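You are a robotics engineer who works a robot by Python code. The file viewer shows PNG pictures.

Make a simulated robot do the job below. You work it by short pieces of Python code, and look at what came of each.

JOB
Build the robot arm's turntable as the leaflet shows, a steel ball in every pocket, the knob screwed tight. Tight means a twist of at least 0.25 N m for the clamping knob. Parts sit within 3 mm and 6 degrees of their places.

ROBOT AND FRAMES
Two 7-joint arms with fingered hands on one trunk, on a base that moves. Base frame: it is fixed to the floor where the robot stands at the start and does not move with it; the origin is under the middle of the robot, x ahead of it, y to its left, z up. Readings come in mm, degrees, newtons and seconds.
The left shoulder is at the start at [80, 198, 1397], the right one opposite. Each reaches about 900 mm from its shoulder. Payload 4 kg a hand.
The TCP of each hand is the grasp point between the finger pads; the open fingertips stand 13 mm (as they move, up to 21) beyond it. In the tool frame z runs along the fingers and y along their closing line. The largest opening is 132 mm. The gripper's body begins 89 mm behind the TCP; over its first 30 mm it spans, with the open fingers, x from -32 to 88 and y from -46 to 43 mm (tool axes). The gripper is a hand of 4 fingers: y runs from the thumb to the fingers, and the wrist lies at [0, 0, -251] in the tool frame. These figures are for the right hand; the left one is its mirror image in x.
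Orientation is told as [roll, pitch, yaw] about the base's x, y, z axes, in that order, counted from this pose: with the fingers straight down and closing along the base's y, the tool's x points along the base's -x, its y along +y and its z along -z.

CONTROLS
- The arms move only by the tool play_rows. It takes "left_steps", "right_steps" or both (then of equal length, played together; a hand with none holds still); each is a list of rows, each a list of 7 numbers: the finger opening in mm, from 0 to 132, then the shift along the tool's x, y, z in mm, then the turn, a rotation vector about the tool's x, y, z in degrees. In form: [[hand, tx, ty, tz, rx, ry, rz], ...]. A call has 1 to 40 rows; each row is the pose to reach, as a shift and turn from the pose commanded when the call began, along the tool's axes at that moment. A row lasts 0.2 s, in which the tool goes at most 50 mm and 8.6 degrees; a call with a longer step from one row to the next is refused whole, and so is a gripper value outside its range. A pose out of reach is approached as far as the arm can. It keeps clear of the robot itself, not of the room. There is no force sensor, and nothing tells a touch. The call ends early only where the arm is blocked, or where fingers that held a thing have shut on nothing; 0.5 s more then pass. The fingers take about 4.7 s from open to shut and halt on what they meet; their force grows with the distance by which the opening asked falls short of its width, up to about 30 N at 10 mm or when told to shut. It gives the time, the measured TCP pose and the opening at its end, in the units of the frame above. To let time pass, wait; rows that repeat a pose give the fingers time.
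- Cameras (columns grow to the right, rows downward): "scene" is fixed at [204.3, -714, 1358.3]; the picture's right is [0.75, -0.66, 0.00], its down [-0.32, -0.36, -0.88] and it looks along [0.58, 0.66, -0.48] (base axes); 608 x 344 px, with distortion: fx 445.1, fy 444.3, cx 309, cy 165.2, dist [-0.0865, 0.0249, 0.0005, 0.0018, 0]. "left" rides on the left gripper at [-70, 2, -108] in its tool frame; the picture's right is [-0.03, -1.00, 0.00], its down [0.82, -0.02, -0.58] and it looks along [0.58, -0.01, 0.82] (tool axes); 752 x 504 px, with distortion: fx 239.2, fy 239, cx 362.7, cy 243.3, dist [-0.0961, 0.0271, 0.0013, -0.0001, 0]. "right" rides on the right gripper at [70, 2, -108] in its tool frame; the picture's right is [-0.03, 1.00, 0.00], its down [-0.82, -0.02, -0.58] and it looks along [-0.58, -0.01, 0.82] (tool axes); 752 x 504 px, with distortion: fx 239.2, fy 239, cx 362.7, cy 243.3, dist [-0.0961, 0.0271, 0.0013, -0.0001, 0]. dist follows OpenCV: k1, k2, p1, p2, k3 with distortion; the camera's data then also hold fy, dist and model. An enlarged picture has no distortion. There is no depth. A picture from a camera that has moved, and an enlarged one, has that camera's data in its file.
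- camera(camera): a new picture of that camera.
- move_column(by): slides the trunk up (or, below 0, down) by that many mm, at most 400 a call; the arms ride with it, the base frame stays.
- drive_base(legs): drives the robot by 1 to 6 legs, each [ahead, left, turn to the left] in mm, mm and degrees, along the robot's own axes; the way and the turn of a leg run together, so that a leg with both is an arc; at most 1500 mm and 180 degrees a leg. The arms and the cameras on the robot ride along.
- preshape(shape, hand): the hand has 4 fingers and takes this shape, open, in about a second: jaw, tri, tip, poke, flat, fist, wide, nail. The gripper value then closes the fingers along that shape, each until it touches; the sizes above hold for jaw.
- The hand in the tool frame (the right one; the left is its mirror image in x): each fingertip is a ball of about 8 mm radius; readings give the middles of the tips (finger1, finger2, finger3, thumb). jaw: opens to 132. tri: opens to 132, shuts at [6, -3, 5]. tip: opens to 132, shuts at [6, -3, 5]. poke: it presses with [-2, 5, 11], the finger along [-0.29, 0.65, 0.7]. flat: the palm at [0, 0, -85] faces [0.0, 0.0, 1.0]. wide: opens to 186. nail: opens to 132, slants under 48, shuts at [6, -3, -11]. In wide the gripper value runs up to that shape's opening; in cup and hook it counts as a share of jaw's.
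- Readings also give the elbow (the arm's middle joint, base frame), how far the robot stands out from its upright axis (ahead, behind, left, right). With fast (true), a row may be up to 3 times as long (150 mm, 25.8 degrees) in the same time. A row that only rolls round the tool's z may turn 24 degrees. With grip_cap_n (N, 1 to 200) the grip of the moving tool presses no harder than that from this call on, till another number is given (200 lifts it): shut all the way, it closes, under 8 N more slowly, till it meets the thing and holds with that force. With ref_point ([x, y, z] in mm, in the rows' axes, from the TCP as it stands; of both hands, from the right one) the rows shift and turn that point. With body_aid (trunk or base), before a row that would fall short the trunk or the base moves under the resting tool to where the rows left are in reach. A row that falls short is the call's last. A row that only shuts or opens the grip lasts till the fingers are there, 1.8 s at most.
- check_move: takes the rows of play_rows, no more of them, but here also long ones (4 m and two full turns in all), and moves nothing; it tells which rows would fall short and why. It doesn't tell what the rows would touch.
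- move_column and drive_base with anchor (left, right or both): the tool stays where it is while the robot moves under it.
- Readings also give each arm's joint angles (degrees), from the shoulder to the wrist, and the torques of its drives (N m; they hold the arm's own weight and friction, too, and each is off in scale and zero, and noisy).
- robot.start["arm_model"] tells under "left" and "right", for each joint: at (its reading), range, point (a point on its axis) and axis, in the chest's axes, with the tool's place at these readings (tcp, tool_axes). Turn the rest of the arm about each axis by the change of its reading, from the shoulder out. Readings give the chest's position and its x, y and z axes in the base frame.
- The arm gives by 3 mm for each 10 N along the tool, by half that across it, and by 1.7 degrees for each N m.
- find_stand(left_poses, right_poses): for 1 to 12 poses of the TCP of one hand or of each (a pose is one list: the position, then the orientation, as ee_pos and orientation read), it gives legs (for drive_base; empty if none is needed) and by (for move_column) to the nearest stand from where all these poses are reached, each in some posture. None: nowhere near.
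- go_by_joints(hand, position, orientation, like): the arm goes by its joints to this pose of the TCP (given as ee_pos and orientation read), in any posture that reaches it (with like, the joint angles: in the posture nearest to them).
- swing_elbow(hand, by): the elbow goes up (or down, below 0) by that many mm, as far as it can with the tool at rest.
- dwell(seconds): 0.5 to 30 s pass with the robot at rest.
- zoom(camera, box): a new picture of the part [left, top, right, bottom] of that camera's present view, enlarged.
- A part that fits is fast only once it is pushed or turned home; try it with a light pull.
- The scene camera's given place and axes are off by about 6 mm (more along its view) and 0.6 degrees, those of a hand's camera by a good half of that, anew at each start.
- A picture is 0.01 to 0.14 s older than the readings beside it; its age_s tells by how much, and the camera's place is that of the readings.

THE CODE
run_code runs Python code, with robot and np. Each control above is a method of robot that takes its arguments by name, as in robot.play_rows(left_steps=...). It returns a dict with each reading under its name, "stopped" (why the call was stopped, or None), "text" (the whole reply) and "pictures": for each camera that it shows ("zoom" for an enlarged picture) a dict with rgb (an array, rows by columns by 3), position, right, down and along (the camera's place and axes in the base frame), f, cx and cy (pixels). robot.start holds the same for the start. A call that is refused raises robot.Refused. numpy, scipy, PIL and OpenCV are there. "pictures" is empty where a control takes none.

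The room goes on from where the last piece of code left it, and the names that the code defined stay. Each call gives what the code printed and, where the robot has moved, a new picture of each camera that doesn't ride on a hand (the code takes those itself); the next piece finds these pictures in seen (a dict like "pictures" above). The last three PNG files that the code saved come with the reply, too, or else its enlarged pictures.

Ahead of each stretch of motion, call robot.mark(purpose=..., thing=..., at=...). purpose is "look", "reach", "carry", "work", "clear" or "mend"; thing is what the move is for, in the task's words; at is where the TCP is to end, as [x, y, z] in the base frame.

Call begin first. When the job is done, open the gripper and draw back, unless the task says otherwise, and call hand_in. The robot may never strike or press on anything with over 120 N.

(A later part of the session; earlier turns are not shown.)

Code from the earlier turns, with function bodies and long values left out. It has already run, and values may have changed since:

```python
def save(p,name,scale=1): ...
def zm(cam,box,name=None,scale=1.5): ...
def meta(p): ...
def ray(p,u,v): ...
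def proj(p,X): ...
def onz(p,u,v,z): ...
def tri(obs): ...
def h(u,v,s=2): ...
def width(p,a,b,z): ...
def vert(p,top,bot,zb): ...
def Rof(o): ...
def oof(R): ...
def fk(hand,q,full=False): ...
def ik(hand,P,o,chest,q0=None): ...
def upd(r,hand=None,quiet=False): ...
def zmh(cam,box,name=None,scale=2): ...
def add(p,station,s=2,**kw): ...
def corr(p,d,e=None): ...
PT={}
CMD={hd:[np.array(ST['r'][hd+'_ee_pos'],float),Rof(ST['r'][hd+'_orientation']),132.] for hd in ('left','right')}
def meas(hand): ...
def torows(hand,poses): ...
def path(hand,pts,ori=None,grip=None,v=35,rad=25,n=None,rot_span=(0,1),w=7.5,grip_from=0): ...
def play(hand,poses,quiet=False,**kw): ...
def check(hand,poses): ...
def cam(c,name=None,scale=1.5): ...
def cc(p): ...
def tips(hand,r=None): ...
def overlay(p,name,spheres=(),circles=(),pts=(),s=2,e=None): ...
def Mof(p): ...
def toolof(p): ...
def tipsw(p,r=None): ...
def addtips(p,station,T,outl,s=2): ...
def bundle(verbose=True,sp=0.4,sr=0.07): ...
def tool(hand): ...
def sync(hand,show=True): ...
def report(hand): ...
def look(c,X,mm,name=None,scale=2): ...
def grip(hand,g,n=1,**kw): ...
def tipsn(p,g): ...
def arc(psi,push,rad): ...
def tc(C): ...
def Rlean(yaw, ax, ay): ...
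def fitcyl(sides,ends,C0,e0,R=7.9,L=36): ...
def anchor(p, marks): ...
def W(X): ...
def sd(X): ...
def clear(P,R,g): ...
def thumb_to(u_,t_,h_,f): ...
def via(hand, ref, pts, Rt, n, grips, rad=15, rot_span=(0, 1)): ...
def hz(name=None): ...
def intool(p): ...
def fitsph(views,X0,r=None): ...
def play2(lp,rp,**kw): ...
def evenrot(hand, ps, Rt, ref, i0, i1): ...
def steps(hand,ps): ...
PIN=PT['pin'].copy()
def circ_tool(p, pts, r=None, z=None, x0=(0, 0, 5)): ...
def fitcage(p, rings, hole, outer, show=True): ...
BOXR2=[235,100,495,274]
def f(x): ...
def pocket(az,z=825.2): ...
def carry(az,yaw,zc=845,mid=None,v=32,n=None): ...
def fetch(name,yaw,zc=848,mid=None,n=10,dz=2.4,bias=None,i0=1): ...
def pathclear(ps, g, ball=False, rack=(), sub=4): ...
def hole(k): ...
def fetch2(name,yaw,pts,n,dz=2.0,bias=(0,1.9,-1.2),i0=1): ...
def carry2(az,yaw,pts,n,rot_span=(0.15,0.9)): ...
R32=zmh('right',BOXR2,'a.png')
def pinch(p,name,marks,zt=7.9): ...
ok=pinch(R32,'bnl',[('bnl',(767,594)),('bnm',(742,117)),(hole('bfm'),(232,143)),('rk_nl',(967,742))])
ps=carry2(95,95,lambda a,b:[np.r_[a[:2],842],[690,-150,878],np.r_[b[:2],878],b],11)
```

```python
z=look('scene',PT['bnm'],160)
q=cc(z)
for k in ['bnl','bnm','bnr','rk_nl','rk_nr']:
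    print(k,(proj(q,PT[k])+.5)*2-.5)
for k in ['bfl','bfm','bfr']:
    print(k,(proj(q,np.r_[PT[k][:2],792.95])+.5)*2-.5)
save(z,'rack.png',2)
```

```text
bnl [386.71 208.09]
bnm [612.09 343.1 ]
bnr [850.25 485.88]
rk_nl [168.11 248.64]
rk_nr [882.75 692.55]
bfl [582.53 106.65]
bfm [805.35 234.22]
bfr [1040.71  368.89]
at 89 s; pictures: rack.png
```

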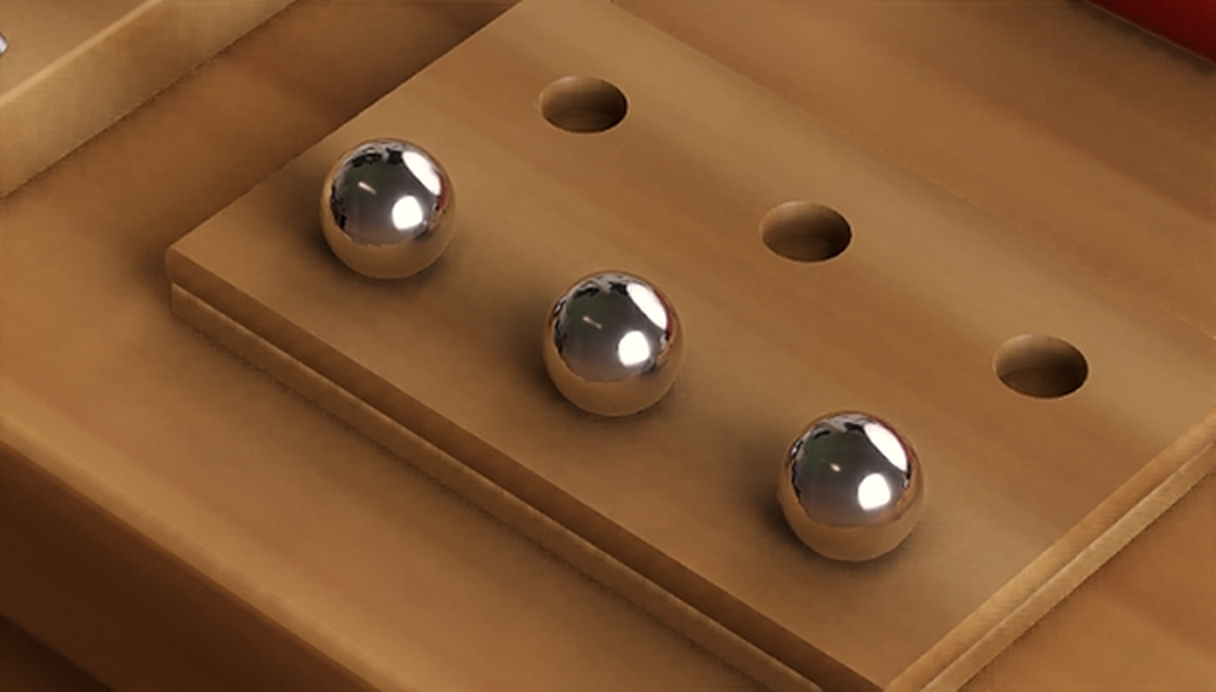

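```python
sync('right'); CMD['right'][0]=(CMD['right'][0]+meas('right')[0])/2; CMD['right'][2]=26
ps=fetch2('bnl',93,lambda a,b:[[688,-160,878],np.r_[b[:2],845],b],10,dz=3.5,bias=(-0.4,1.3,-1.7))
robot.mark(purpose='mend',thing='steel ball',at=list(ps[-1][0]))
pathclear(ps,26,rack=['bnm','bnr'])
r=play('right',ps)
p=zmh('right',BOXR2,'r.png')
q=cc(p)
for k in ['bnl','bnm','rk_nl','rk_fl','s_nr','c_nr']: print(k,(proj(q,PT[k])+.5)*2-.5)
for k in ['bfl','bfm']: print(k,(proj(q,hole(k))+.5)*2-.5)
zs=look('scene',PT['bnl'],110,'s.png')
```

```text
right tool [694.26 -95.65 887.27] [ 0.14  0.1  94.16] vs cmd [ -7.3  -44.53  54.67] [-0.12  0.13 -0.84]
[(695, -119, 881), (693, -131, 880), (690, -150, 879), (685, -171, 873), (680, -193, 863), (674, -215, 853), (670, -231, 838), (670, -233, 819), (670, -233, 806), (670, -233, 802)] (np.float64(24.85448164849871), np.float64(0.16775310498163648))
{'pin': 12.6, 'sleeve': 20.4, 'hub': 40.1, 'base': 9.9, 'set': 27.3, 'rack': 28.2}
stopped None clock 91.4
right [669.8, -215.8, 805.6] [0.0, -0.2, 93.3] grip 25.7 tip 
 tips [[18.5, 21.2, 4.8], [-18.8, 21.9, 5.1], [-18.4, -21.4, 4.6], [18.7, -21.0, 4.8]] 
 q [3.2, -20.4, 32.0, 80.2, 143.5, 112.1, -43.2] 
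 tau [0.75, 5.96, 8.72, 6.39, -0.03, -0.08, -0.01]
 cmd [ 668.96 -214.97  806.71] [ 0. -0. 93.] err [ 0.84 -0.83 -1.11]
bnl [764.87 606.51]
bnm [739.55 115.02]
rk_nl [967.78 753.8 ]
rk_fl [194.02 794.54]
s_nr [ 895.08 1102.12]
c_nr [ 984.61 1025.02]
bfl [335.47 597.99]
bfm [216.35 138.9 ]
at 91 s; pictures: scene, r.png, s.png
```

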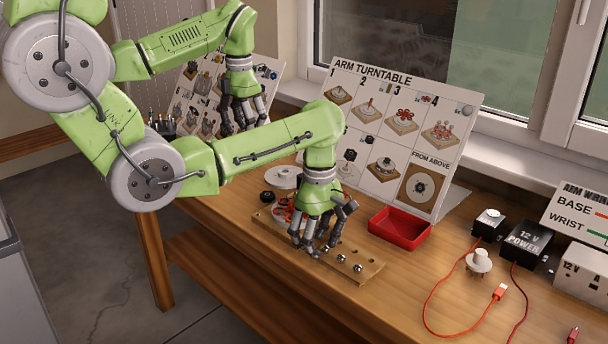

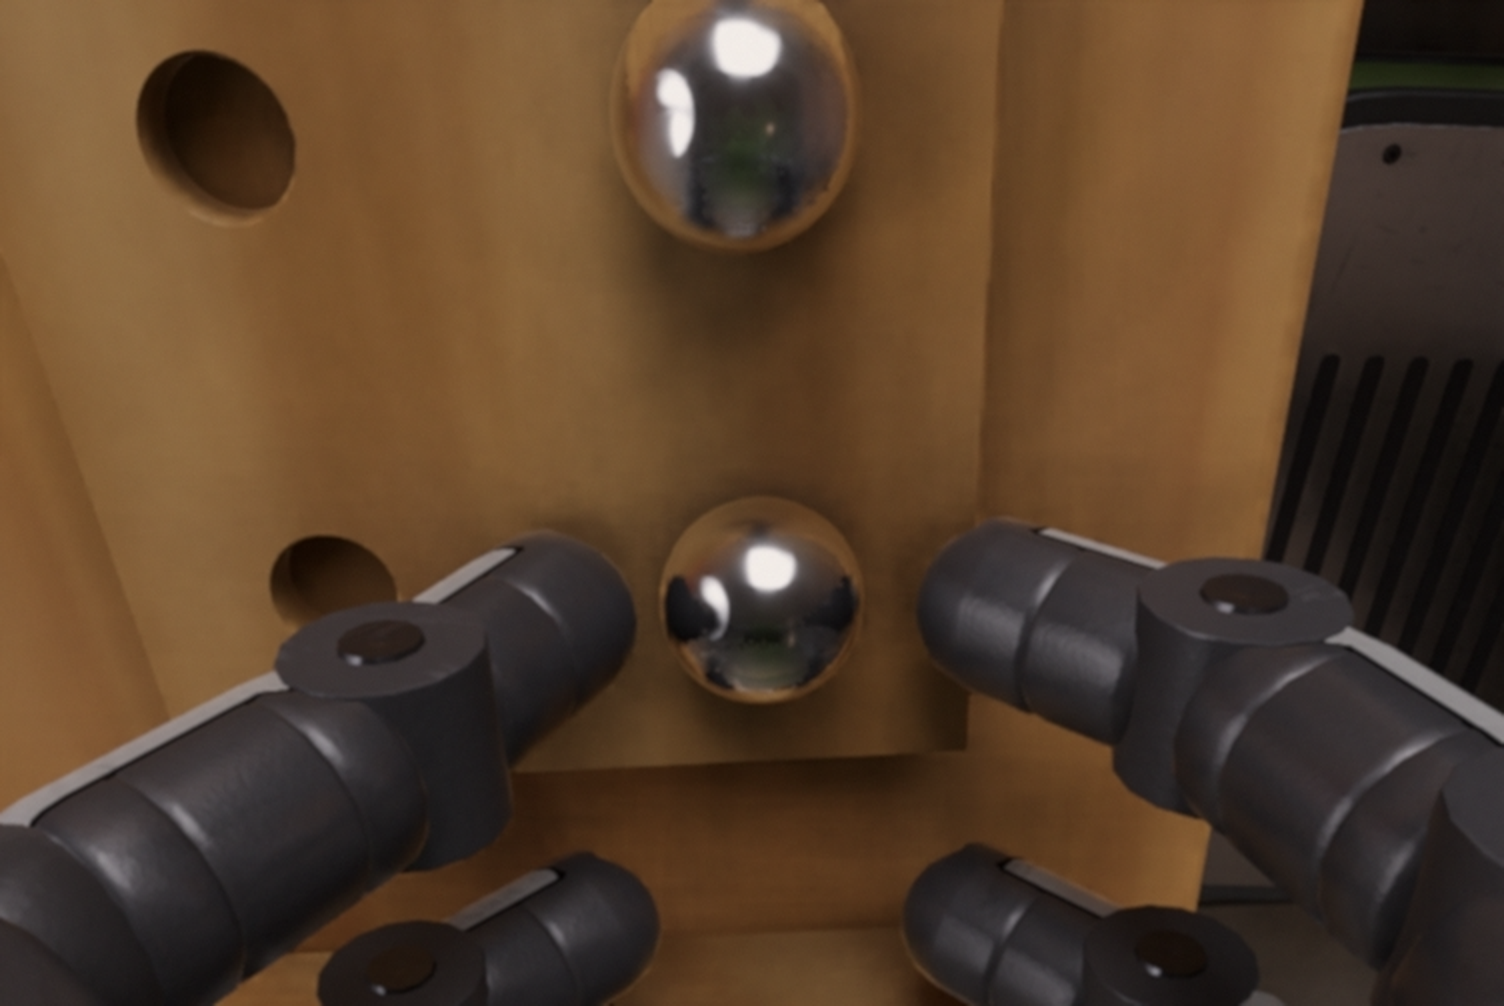

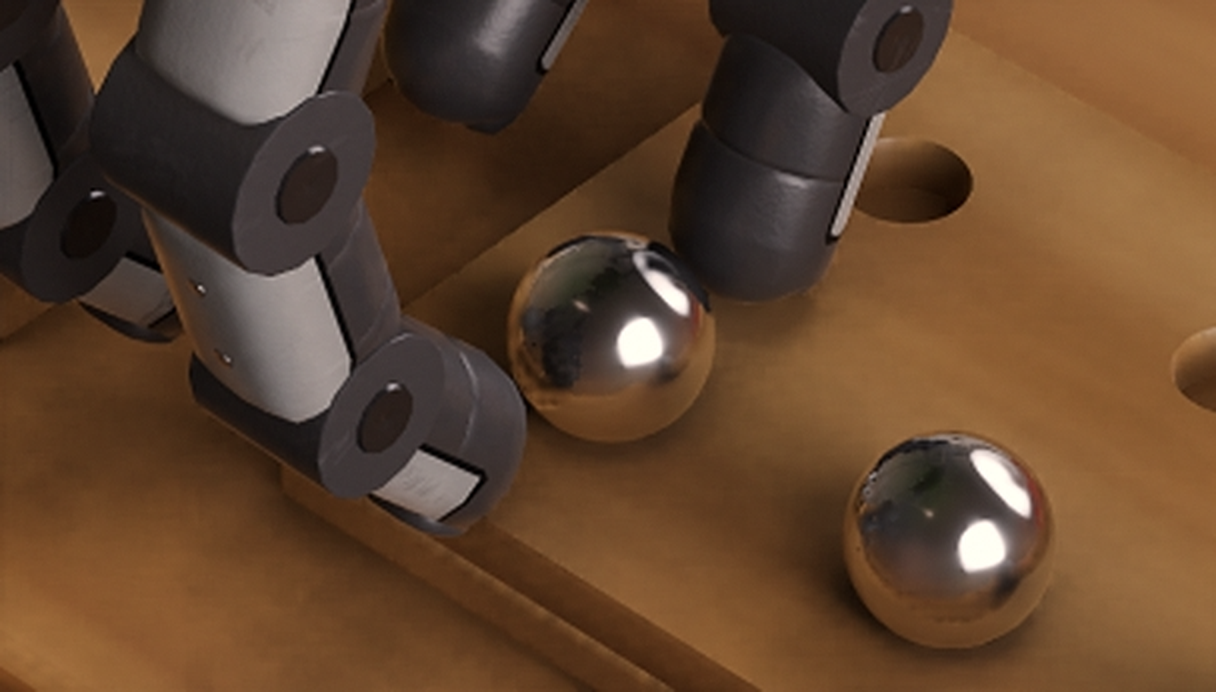

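```python
marks=[('bnl',(761,600)),('bnm',(735,113)),('rk_nl',(966,749)),(hole('bfl'),(333,595)),(hole('bfm'),(216,138))]
qa,dx=anchor(p,marks); P,R=toolof(p); b=R.T@(PT['bnl']-P-dx); print('ball in tool',b,'tool',P,P+dx)
for k,uv in marks: print(((proj(qa,PT[k] if isinstance(k,str) else k)+.5)*2-.5)-uv)
# triangulate the two tips with the scene camera
T=tipsn(p,26)+dx
overlay(zs,'s.png',spheres=[(t,8) for t in T]+[(PT['bnl'],9.4)])
print(T)
hz('r.png')
```

```text
anchor shift [-0.28  0.08  0.68]
ball in tool [18.87 -1.23  6.91] tool [ 668.31 -215.59  806.23] [ 668.02 -215.5   806.91]
[0.74 2.36]
[ 0.79 -0.6 ]
[-1.69  0.65]
[ 1.19 -0.9 ]
[-0.64 -1.65]
[[ 648.06 -234.63  801.85]
 [ 646.04 -198.69  802.03]
 [ 687.97 -196.33  801.98]
 [ 689.99 -232.27  801.8 ]]
at 91 s; pictures: s.png, r.png
```

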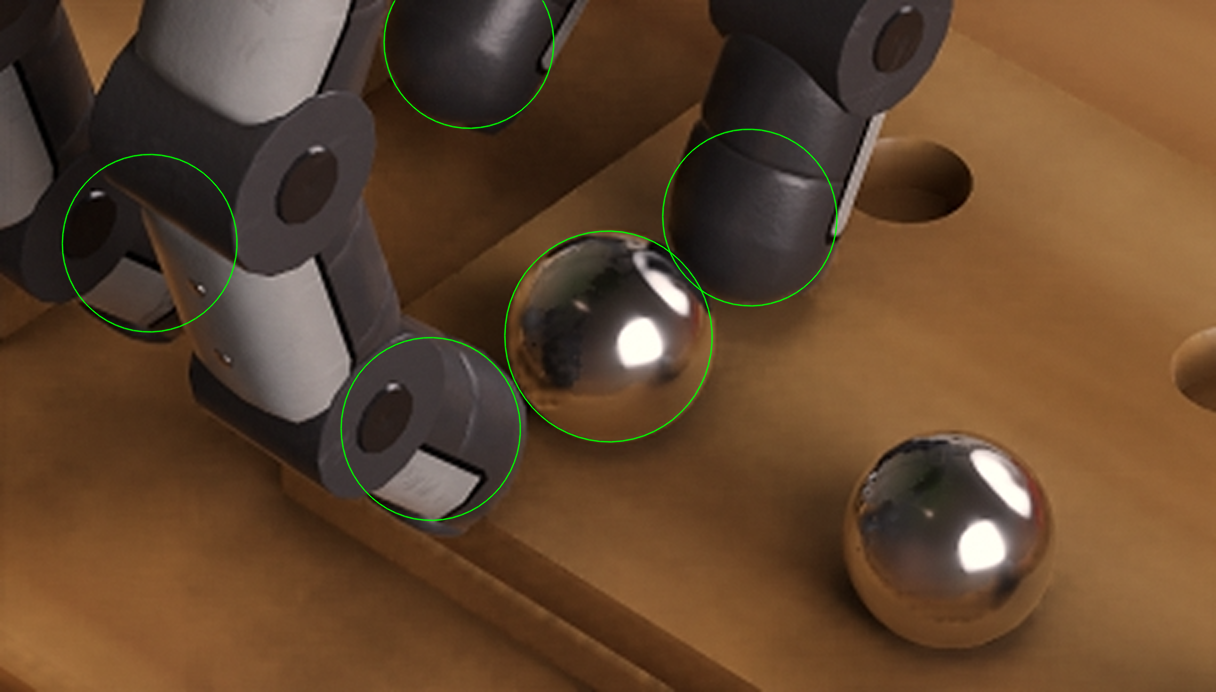

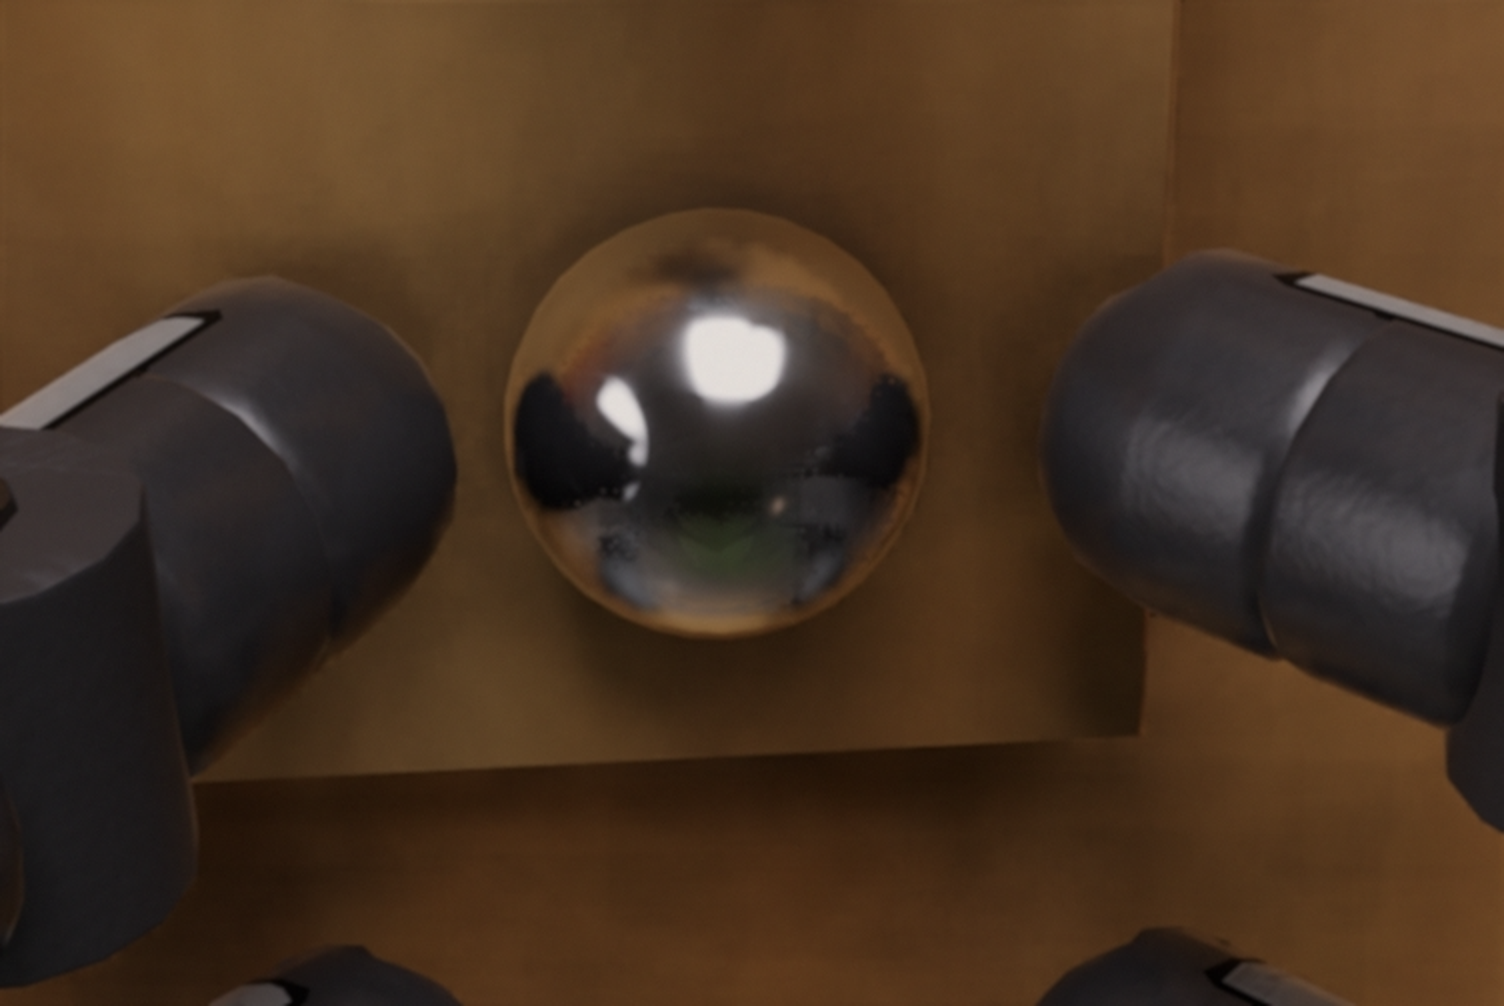

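```python
P,R,g=CMD['right']; G1=P+R@np.array([0.6,-1.4,0]); G2=G1+R@np.array([0,0,0.6])
r=play('right',[(G1,R,22),(G2,R,22),(G2,R,13)],grip_cap_n=2.0)
t=np.array(r['right_fingertips']); print('gap',t[0,1]-t[3,1]-16,'bias',G2+R@np.array([18.27,0.2,6.3])-PT['bnl'])
hz('r.png'); zs=look('scene',PT['bnl'],110,'s.png')
```

```text
stopped None clock 97.1
right [670.3, -215.1, 806.2] [0.1, -0.1, 93.2] grip 23.0 tip 
 tips [[17.9, 20.5, 6.5], [-18.6, 17.2, 5.8], [-18.5, -16.7, 5.1], [19.1, -19.2, 4.6]] 
 q [3.2, -19.9, 32.0, 79.8, 143.4, 112.3, -43.1] 
 tau [0.32, 7.94, 9.11, 6.42, 0.09, -0.51, -0.09]
 cmd [ 670.39 -215.49  806.11] [ 0. -0. 93.] err [-0.09  0.39  0.09]
gap 23.700000000000003 bias [ 0.84  0.49 -0.1 ]
at 98 s; pictures: scene, r.png, s.png
```

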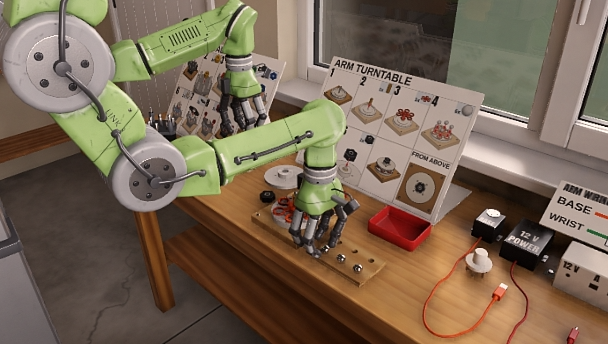

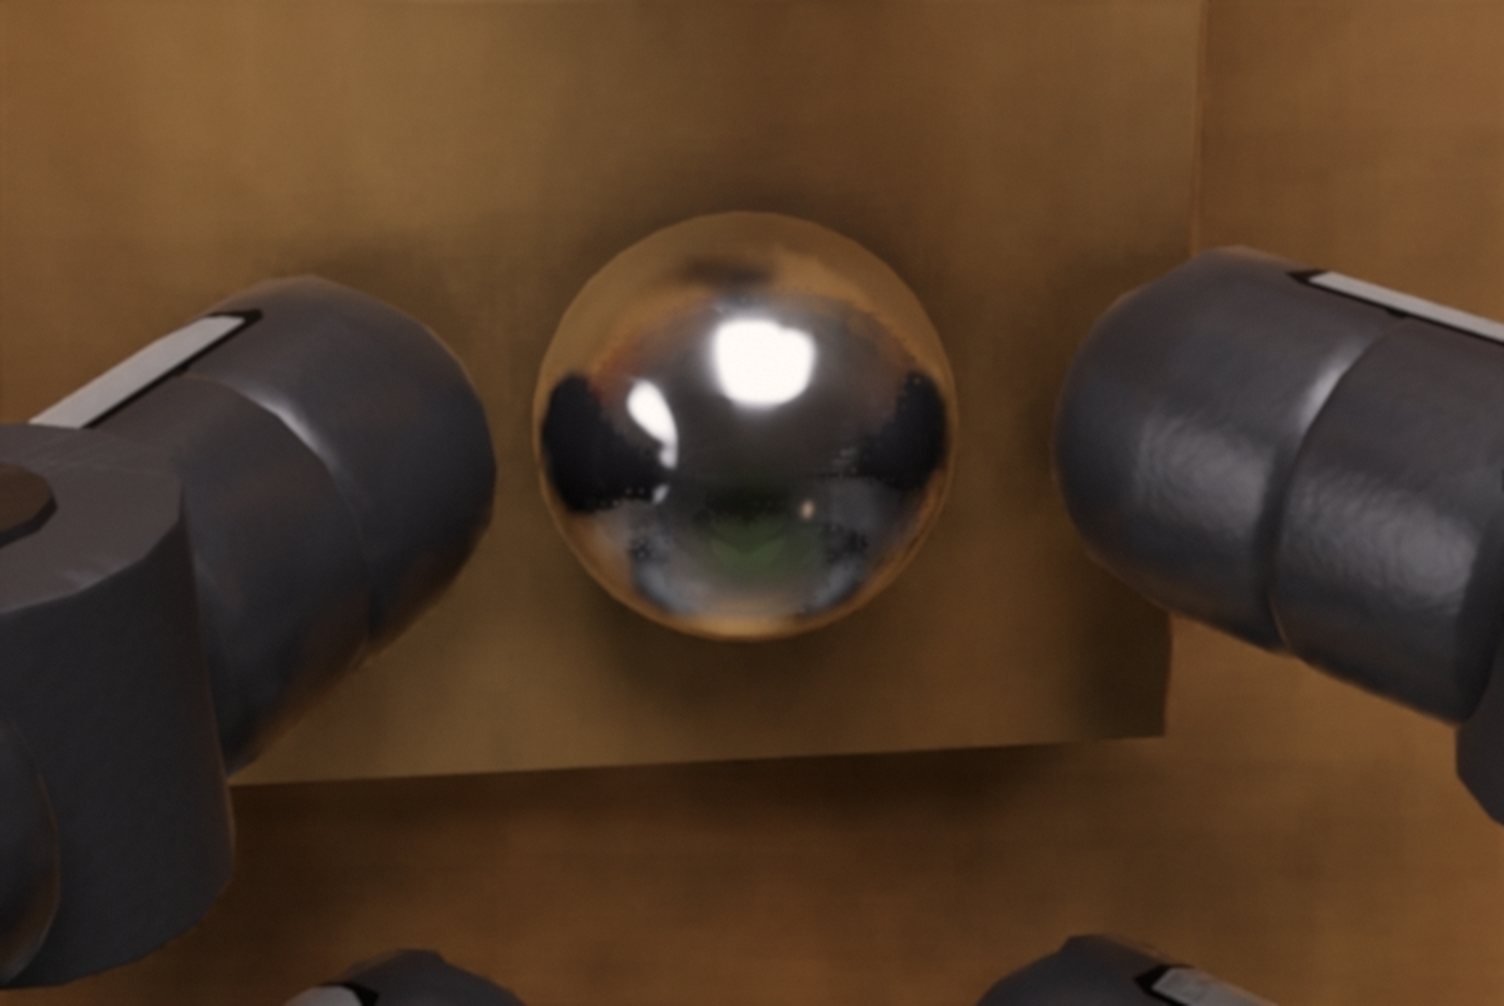

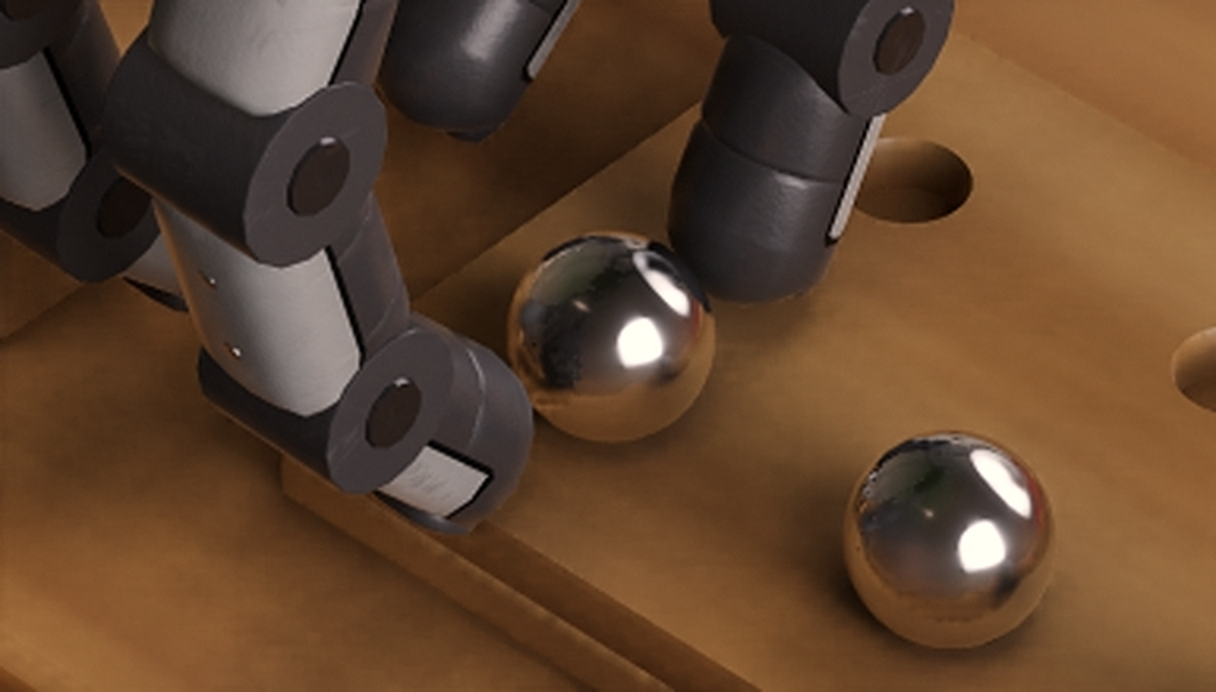

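```python
P,R,g=CMD['right']; G=P+[0,0,1.1]
r=play('right',[(G,R,13)]*3,grip_cap_n=2.0)
t=np.array(r['right_fingertips']); print('gap',t[0,1]-t[3,1]-16)
hz('r.png'); zs=look('scene',PT['bnl'],110,'s.png')
```

```text
stopped None clock 101.1
right [670.8, -214.6, 806.8] [-0.1, -0.1, 93.3] grip 19.6 tip 
 tips [[18.4, 15.6, 4.5], [-17.9, 14.9, 3.5], [-17.9, -14.9, 4.0], [19.8, -17.8, 4.4]] 
 q [3.2, -20.1, 32.0, 80.0, 143.5, 112.2, -43.2] 
 tau [0.41, 7.55, 8.64, 6.04, -0.04, -0.17, -0.06]
 cmd [ 670.39 -215.49  807.21] [ 0. -0. 93.] err [ 0.41  0.89 -0.41]
gap 17.4
at 101 s; pictures: scene, r.png, s.png
```

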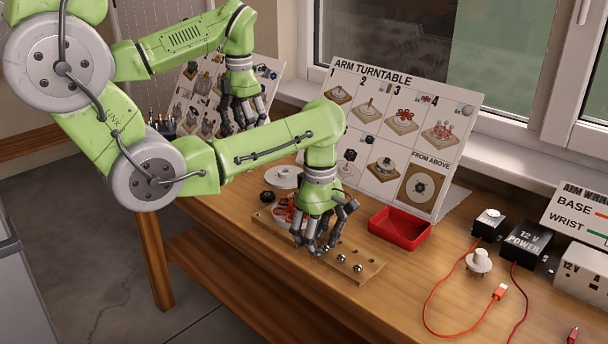

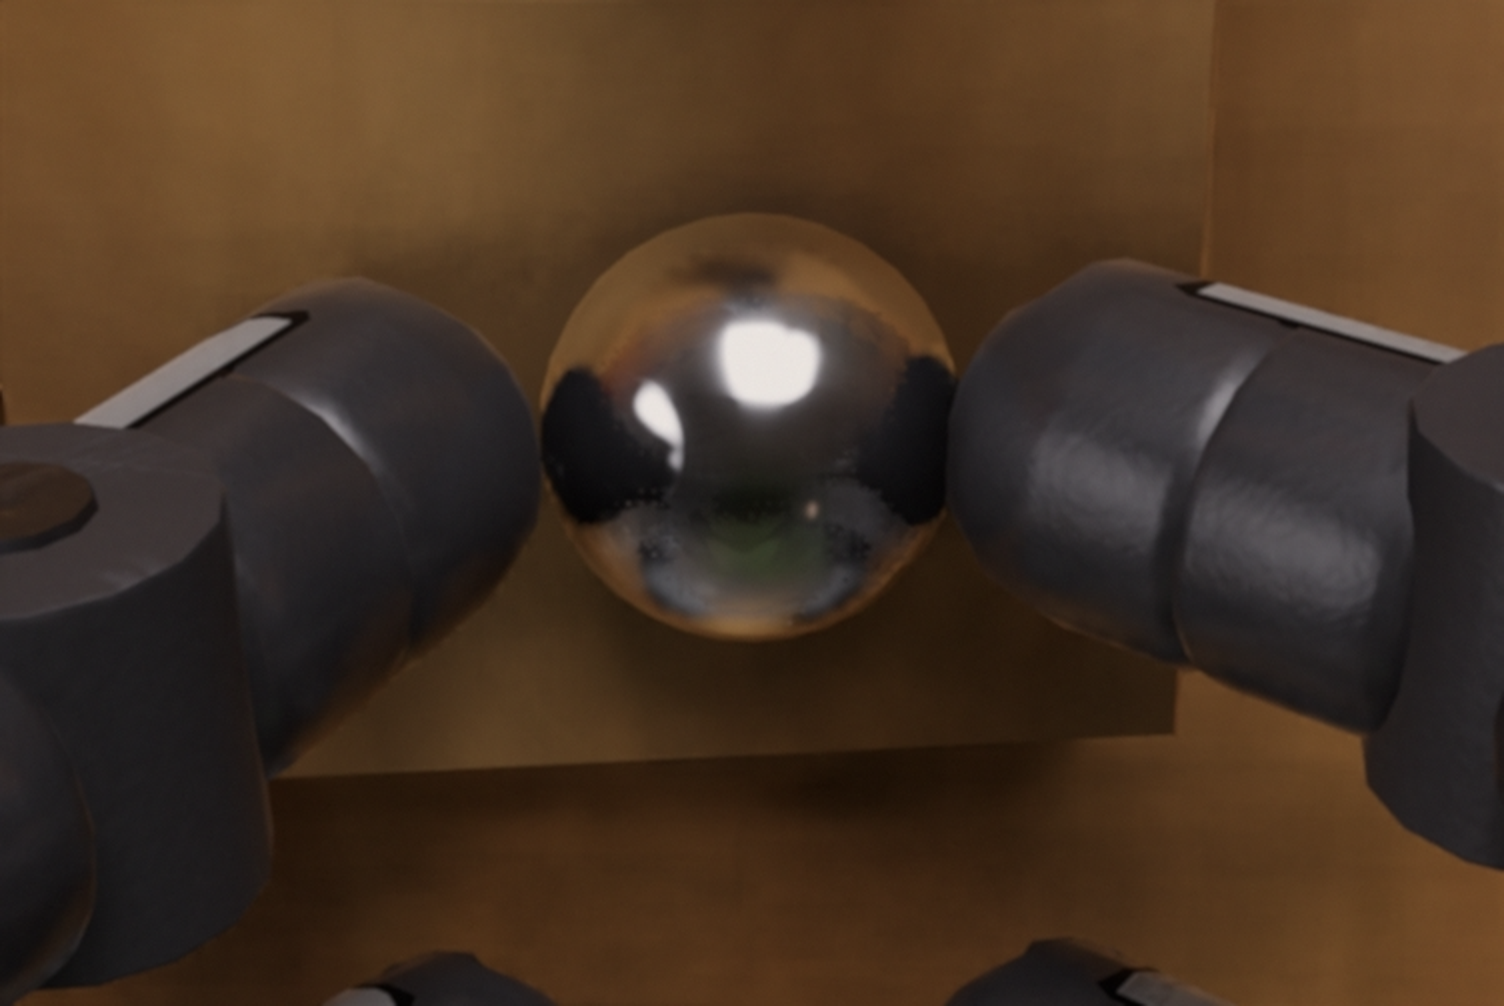

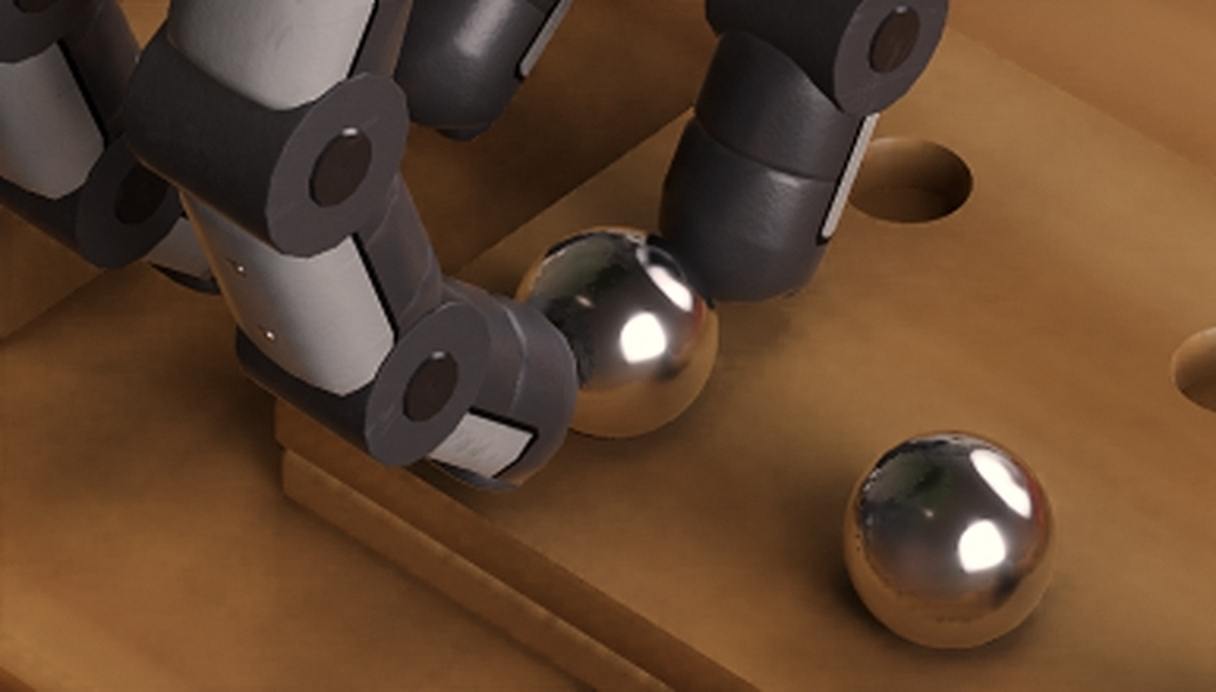

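```python
P,R,g=CMD['right']
robot.mark(purpose='carry',thing='steel ball',at=list(P+[0,0,3.0]))
r=play('right',[(P+[0,0,d],R,13) for d in (0.3,0.6,1.0,1.8,3.0)],grip_cap_n=2.0)
t=np.array(r['right_fingertips']); print('gap',t[0,1]-t[3,1]-16)
hz('r.png'); zs=look('scene',PT['bnl'],110,'s.png')
```

```text
stopped None clock 102.6
right [670.1, -215.8, 808.3] [-0.1, -0.2, 93.3] grip 14.6 tip 
 tips [[18.5, 15.6, 5.7], [-18.6, 12.9, 4.3], [-17.9, -12.6, 4.0], [18.9, -16.2, 5.4]] 
 q [3.2, -20.4, 32.3, 80.4, 143.3, 112.6, -43.5] 
 tau [0.55, 7.11, 8.66, 6.18, -0.08, -0.02, -0.04]
 cmd [ 670.39 -215.49  810.21] [ 0. -0. 93.] err [-0.29 -0.31 -1.91]
gap 15.799999999999997
at 103 s; pictures: scene, r.png, s.png
```

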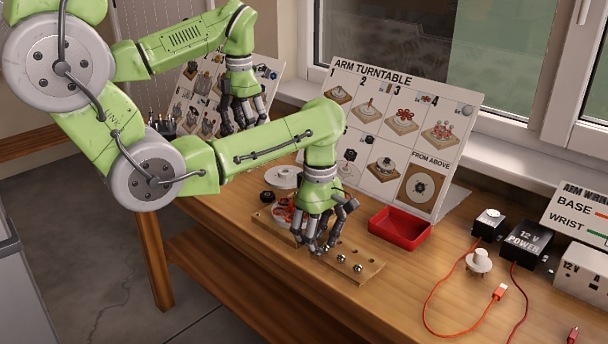

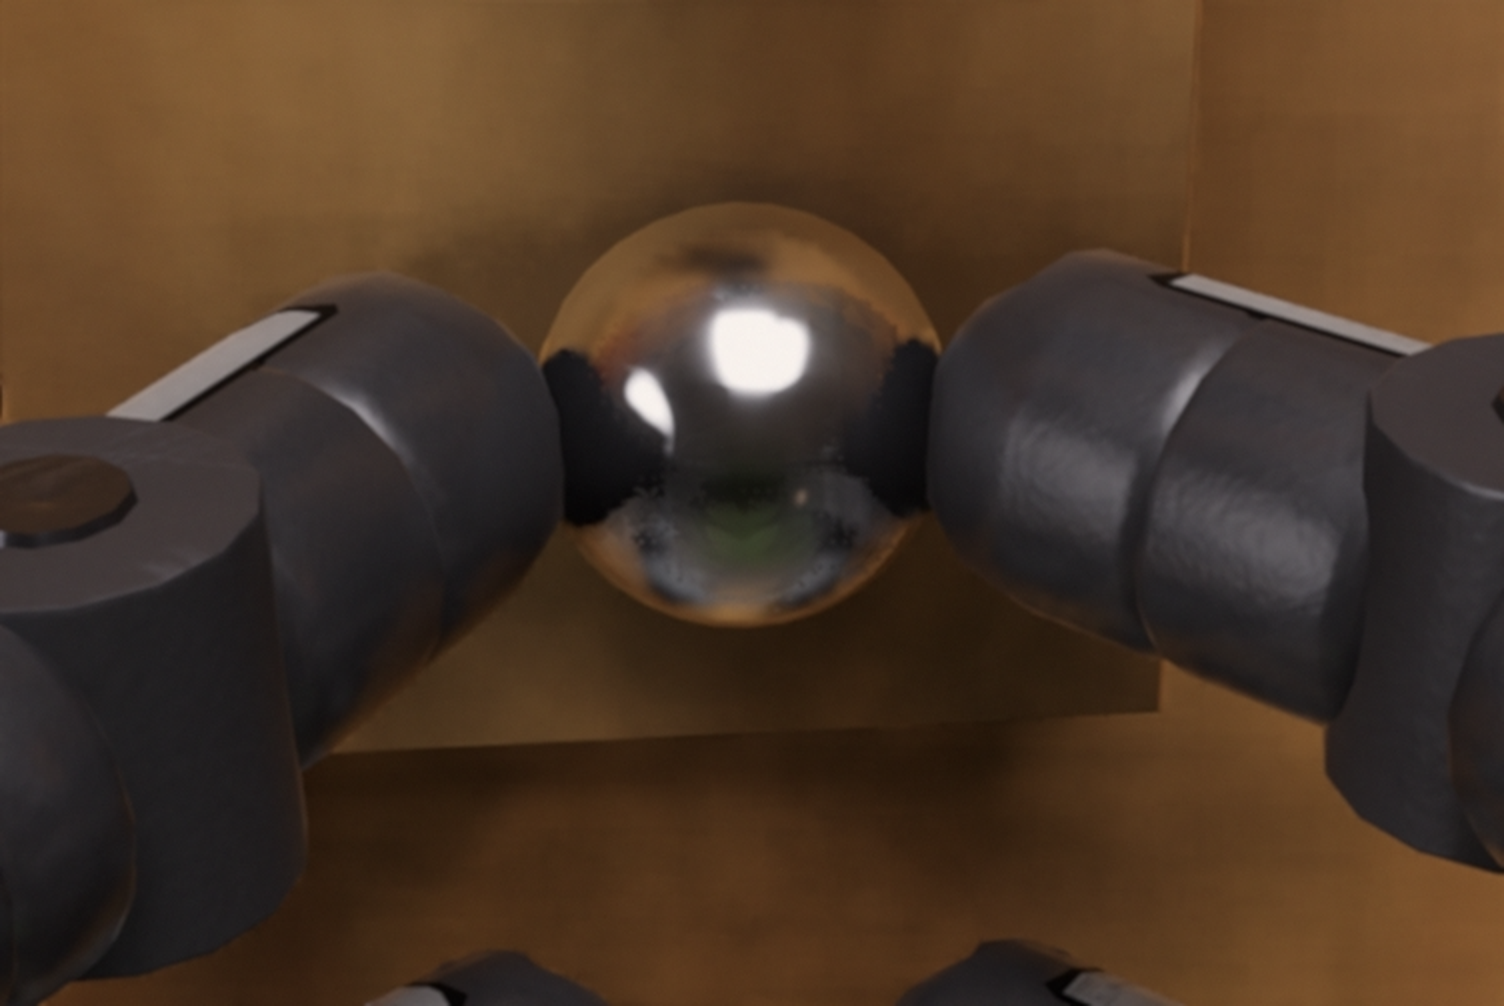

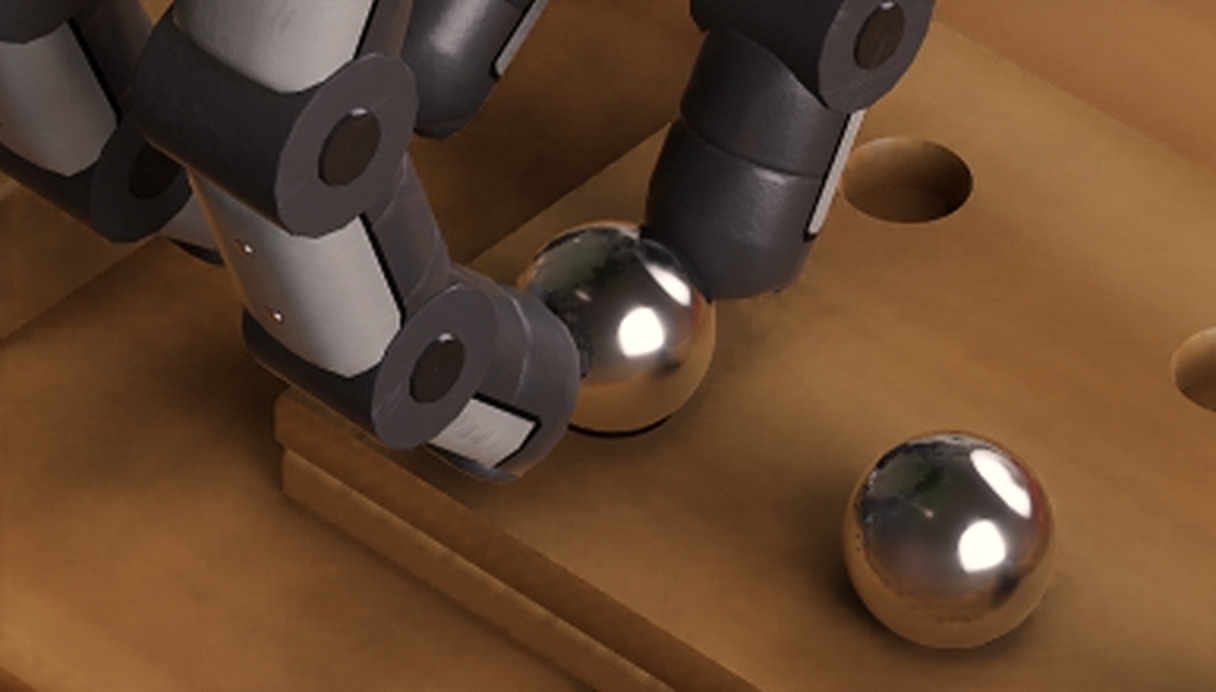

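```python
BP=np.array([1.3,-0.7,2.0]); BALL=np.array([18.4,0.0,7.7])
ps=carry2(95,95,lambda a,b:[np.r_[a[:2],842],[690,-150,878],np.r_[b[:2],878],b],13)
pathclear(ps,16,ball=True,rack=['bnm','bnr'])
r=play('right',ps)
t=np.array(r['right_fingertips']); print('gap',t[0,1]-t[3,1]-16)
p=zmh('right',BOXR2,'r.png'); zl=look('left',pocket(95),120,'l.png'); zs=look('scene',pocket(95),140,'s.png')
```

```text
[(671, -234, 807), (671, -234, 819), (672, -231, 836), (676, -214, 850), (681, -190, 861), (687, -165, 872), (692, -137, 878), (697, -108, 878), (701, -82, 878), (703, -69, 862), (703, -69, 843), (703, -69, 831), (703, -69, 827)] (np.float64(29.105930109887012), np.float64(0.30708541951145707))
{'pin': 10.9, 'sleeve': 19.2, 'hub': 12.1, 'base': 4.5, 'set': 8.4, 'rack': 21.7}
stopped None clock 105.7
right [701.3, -49.5, 835.0] [0.2, 0.3, 95.2] grip 14.1 tip 
 tips [[18.5, 15.6, 5.7], [-17.7, 11.5, 3.6], [-17.7, -12.5, 4.0], [18.9, -16.2, 5.4]] 
 q [-23.0, -8.3, 30.3, 74.0, 139.9, 118.5, -22.4] 
 tau [0.92, 9.32, 9.93, 6.58, -0.04, -0.04, -0.08]
 cmd [701.77 -50.84 834.9 ] [ 0.  0. 95.] err [-0.47  1.34  0.1 ]
gap 15.799999999999997
at 106 s; pictures: scene, r.png, l.png, s.png
```

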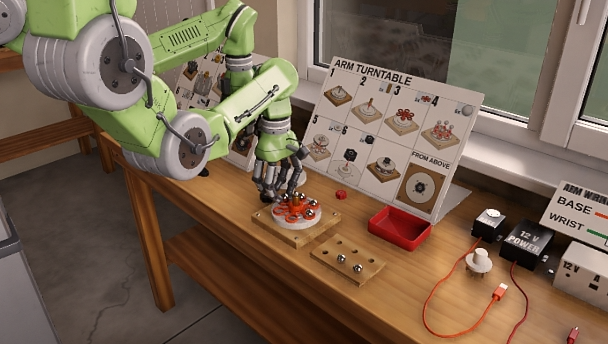

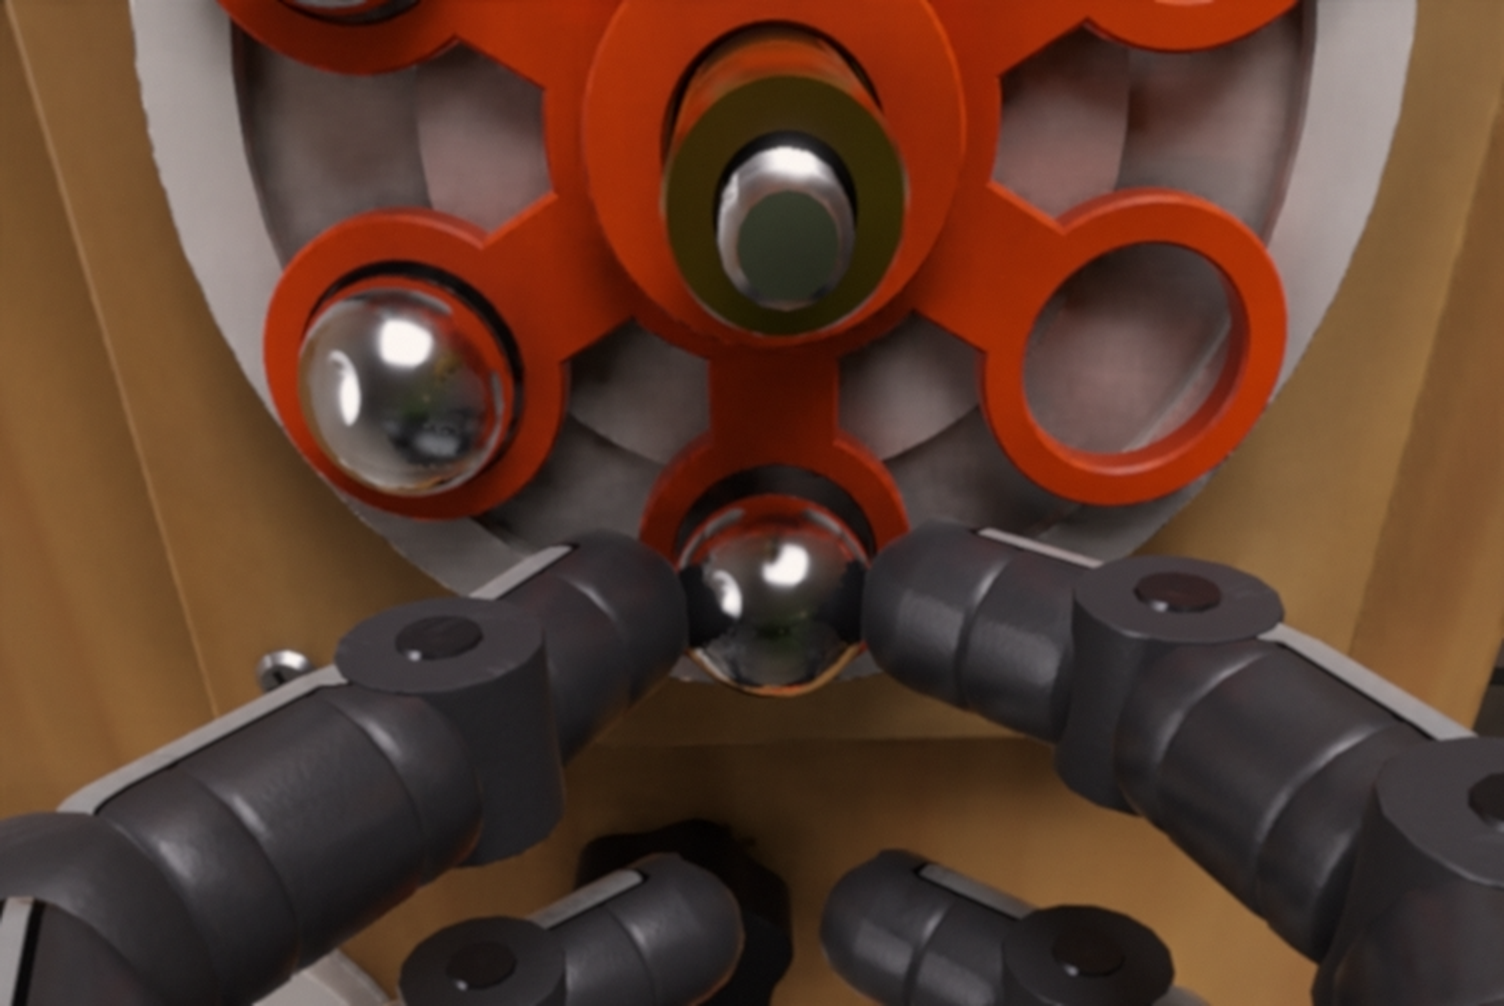

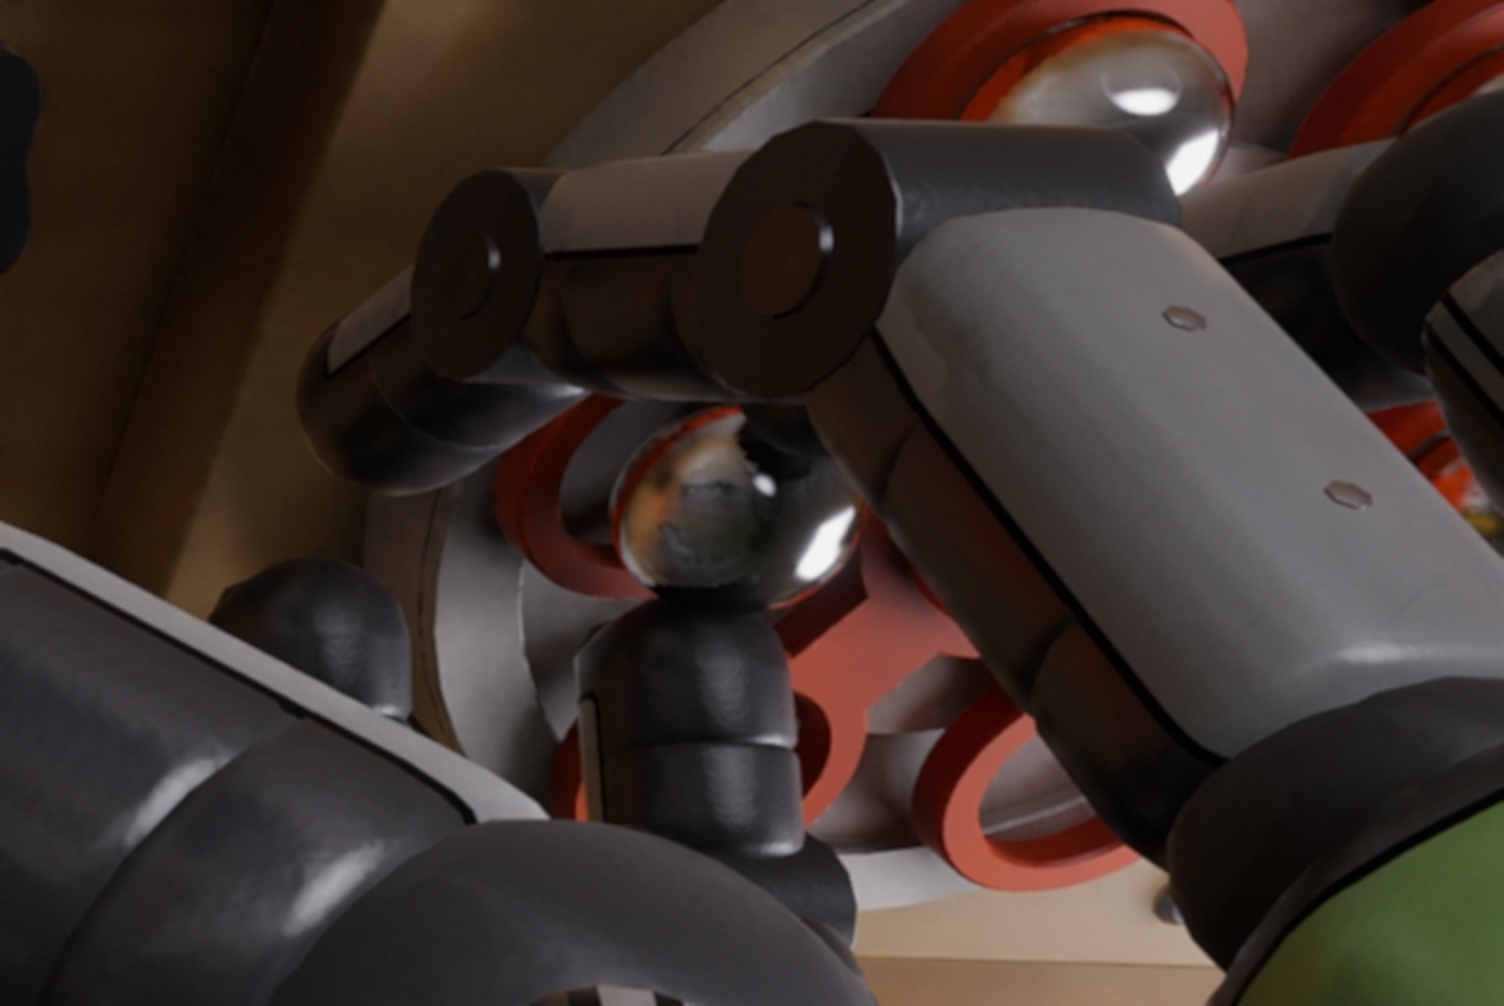

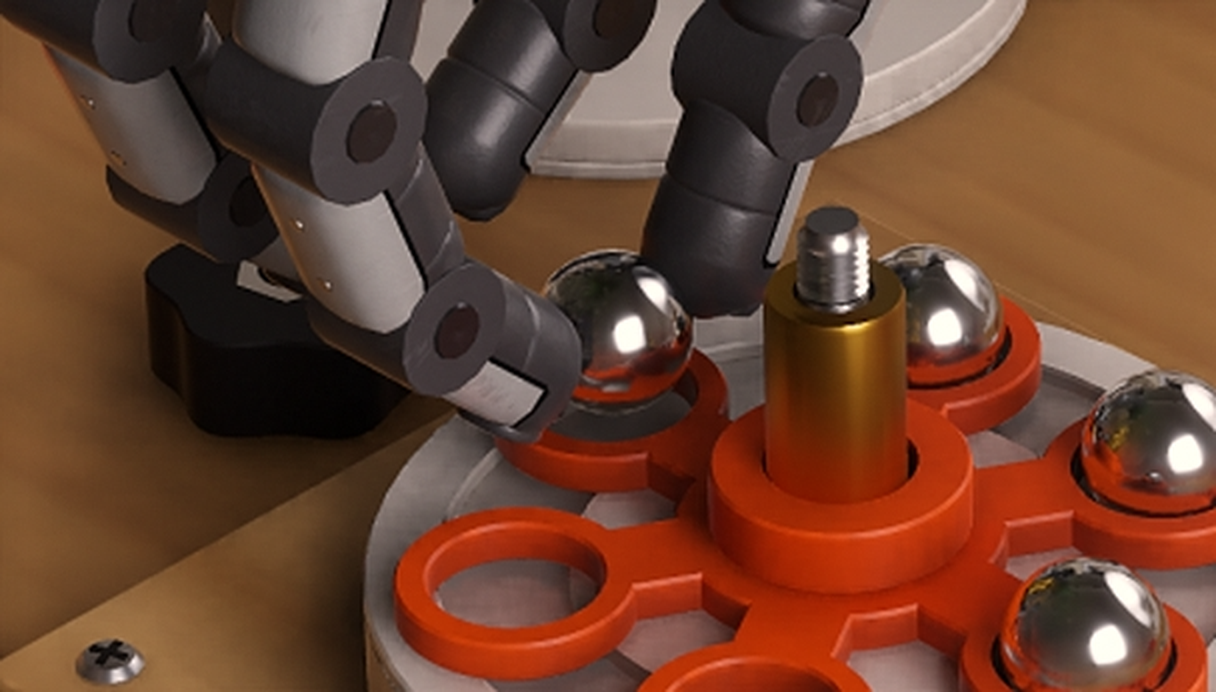

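```python
qa,dx=anchor(p,[('pin',(793,246)),(pocket(155,817.7),(1137,357)),(pocket(35,821),(407,391))])
X,res=tri([(qa,*h(773,595)),(cc(zs),*h(613,331))]); print(X,res,X-pocket(95))
P,R=toolof(p); print('ball by hand',P+dx+R@BALL)
overlay(zs,'s.png',spheres=[(pocket(95),9.4)],circles=[(pocket(a,817.7),14.2) for a in (95,155,215)])
```

```text
anchor shift [-0.2  -0.2  -0.27]
[702.71 -68.99 826.3 ] [0.1, 0.1] [ 0.64 -0.52  1.1 ]
ball by hand [702.6  -68.84 827.5 ]
at 106 s; pictures: s.png
```

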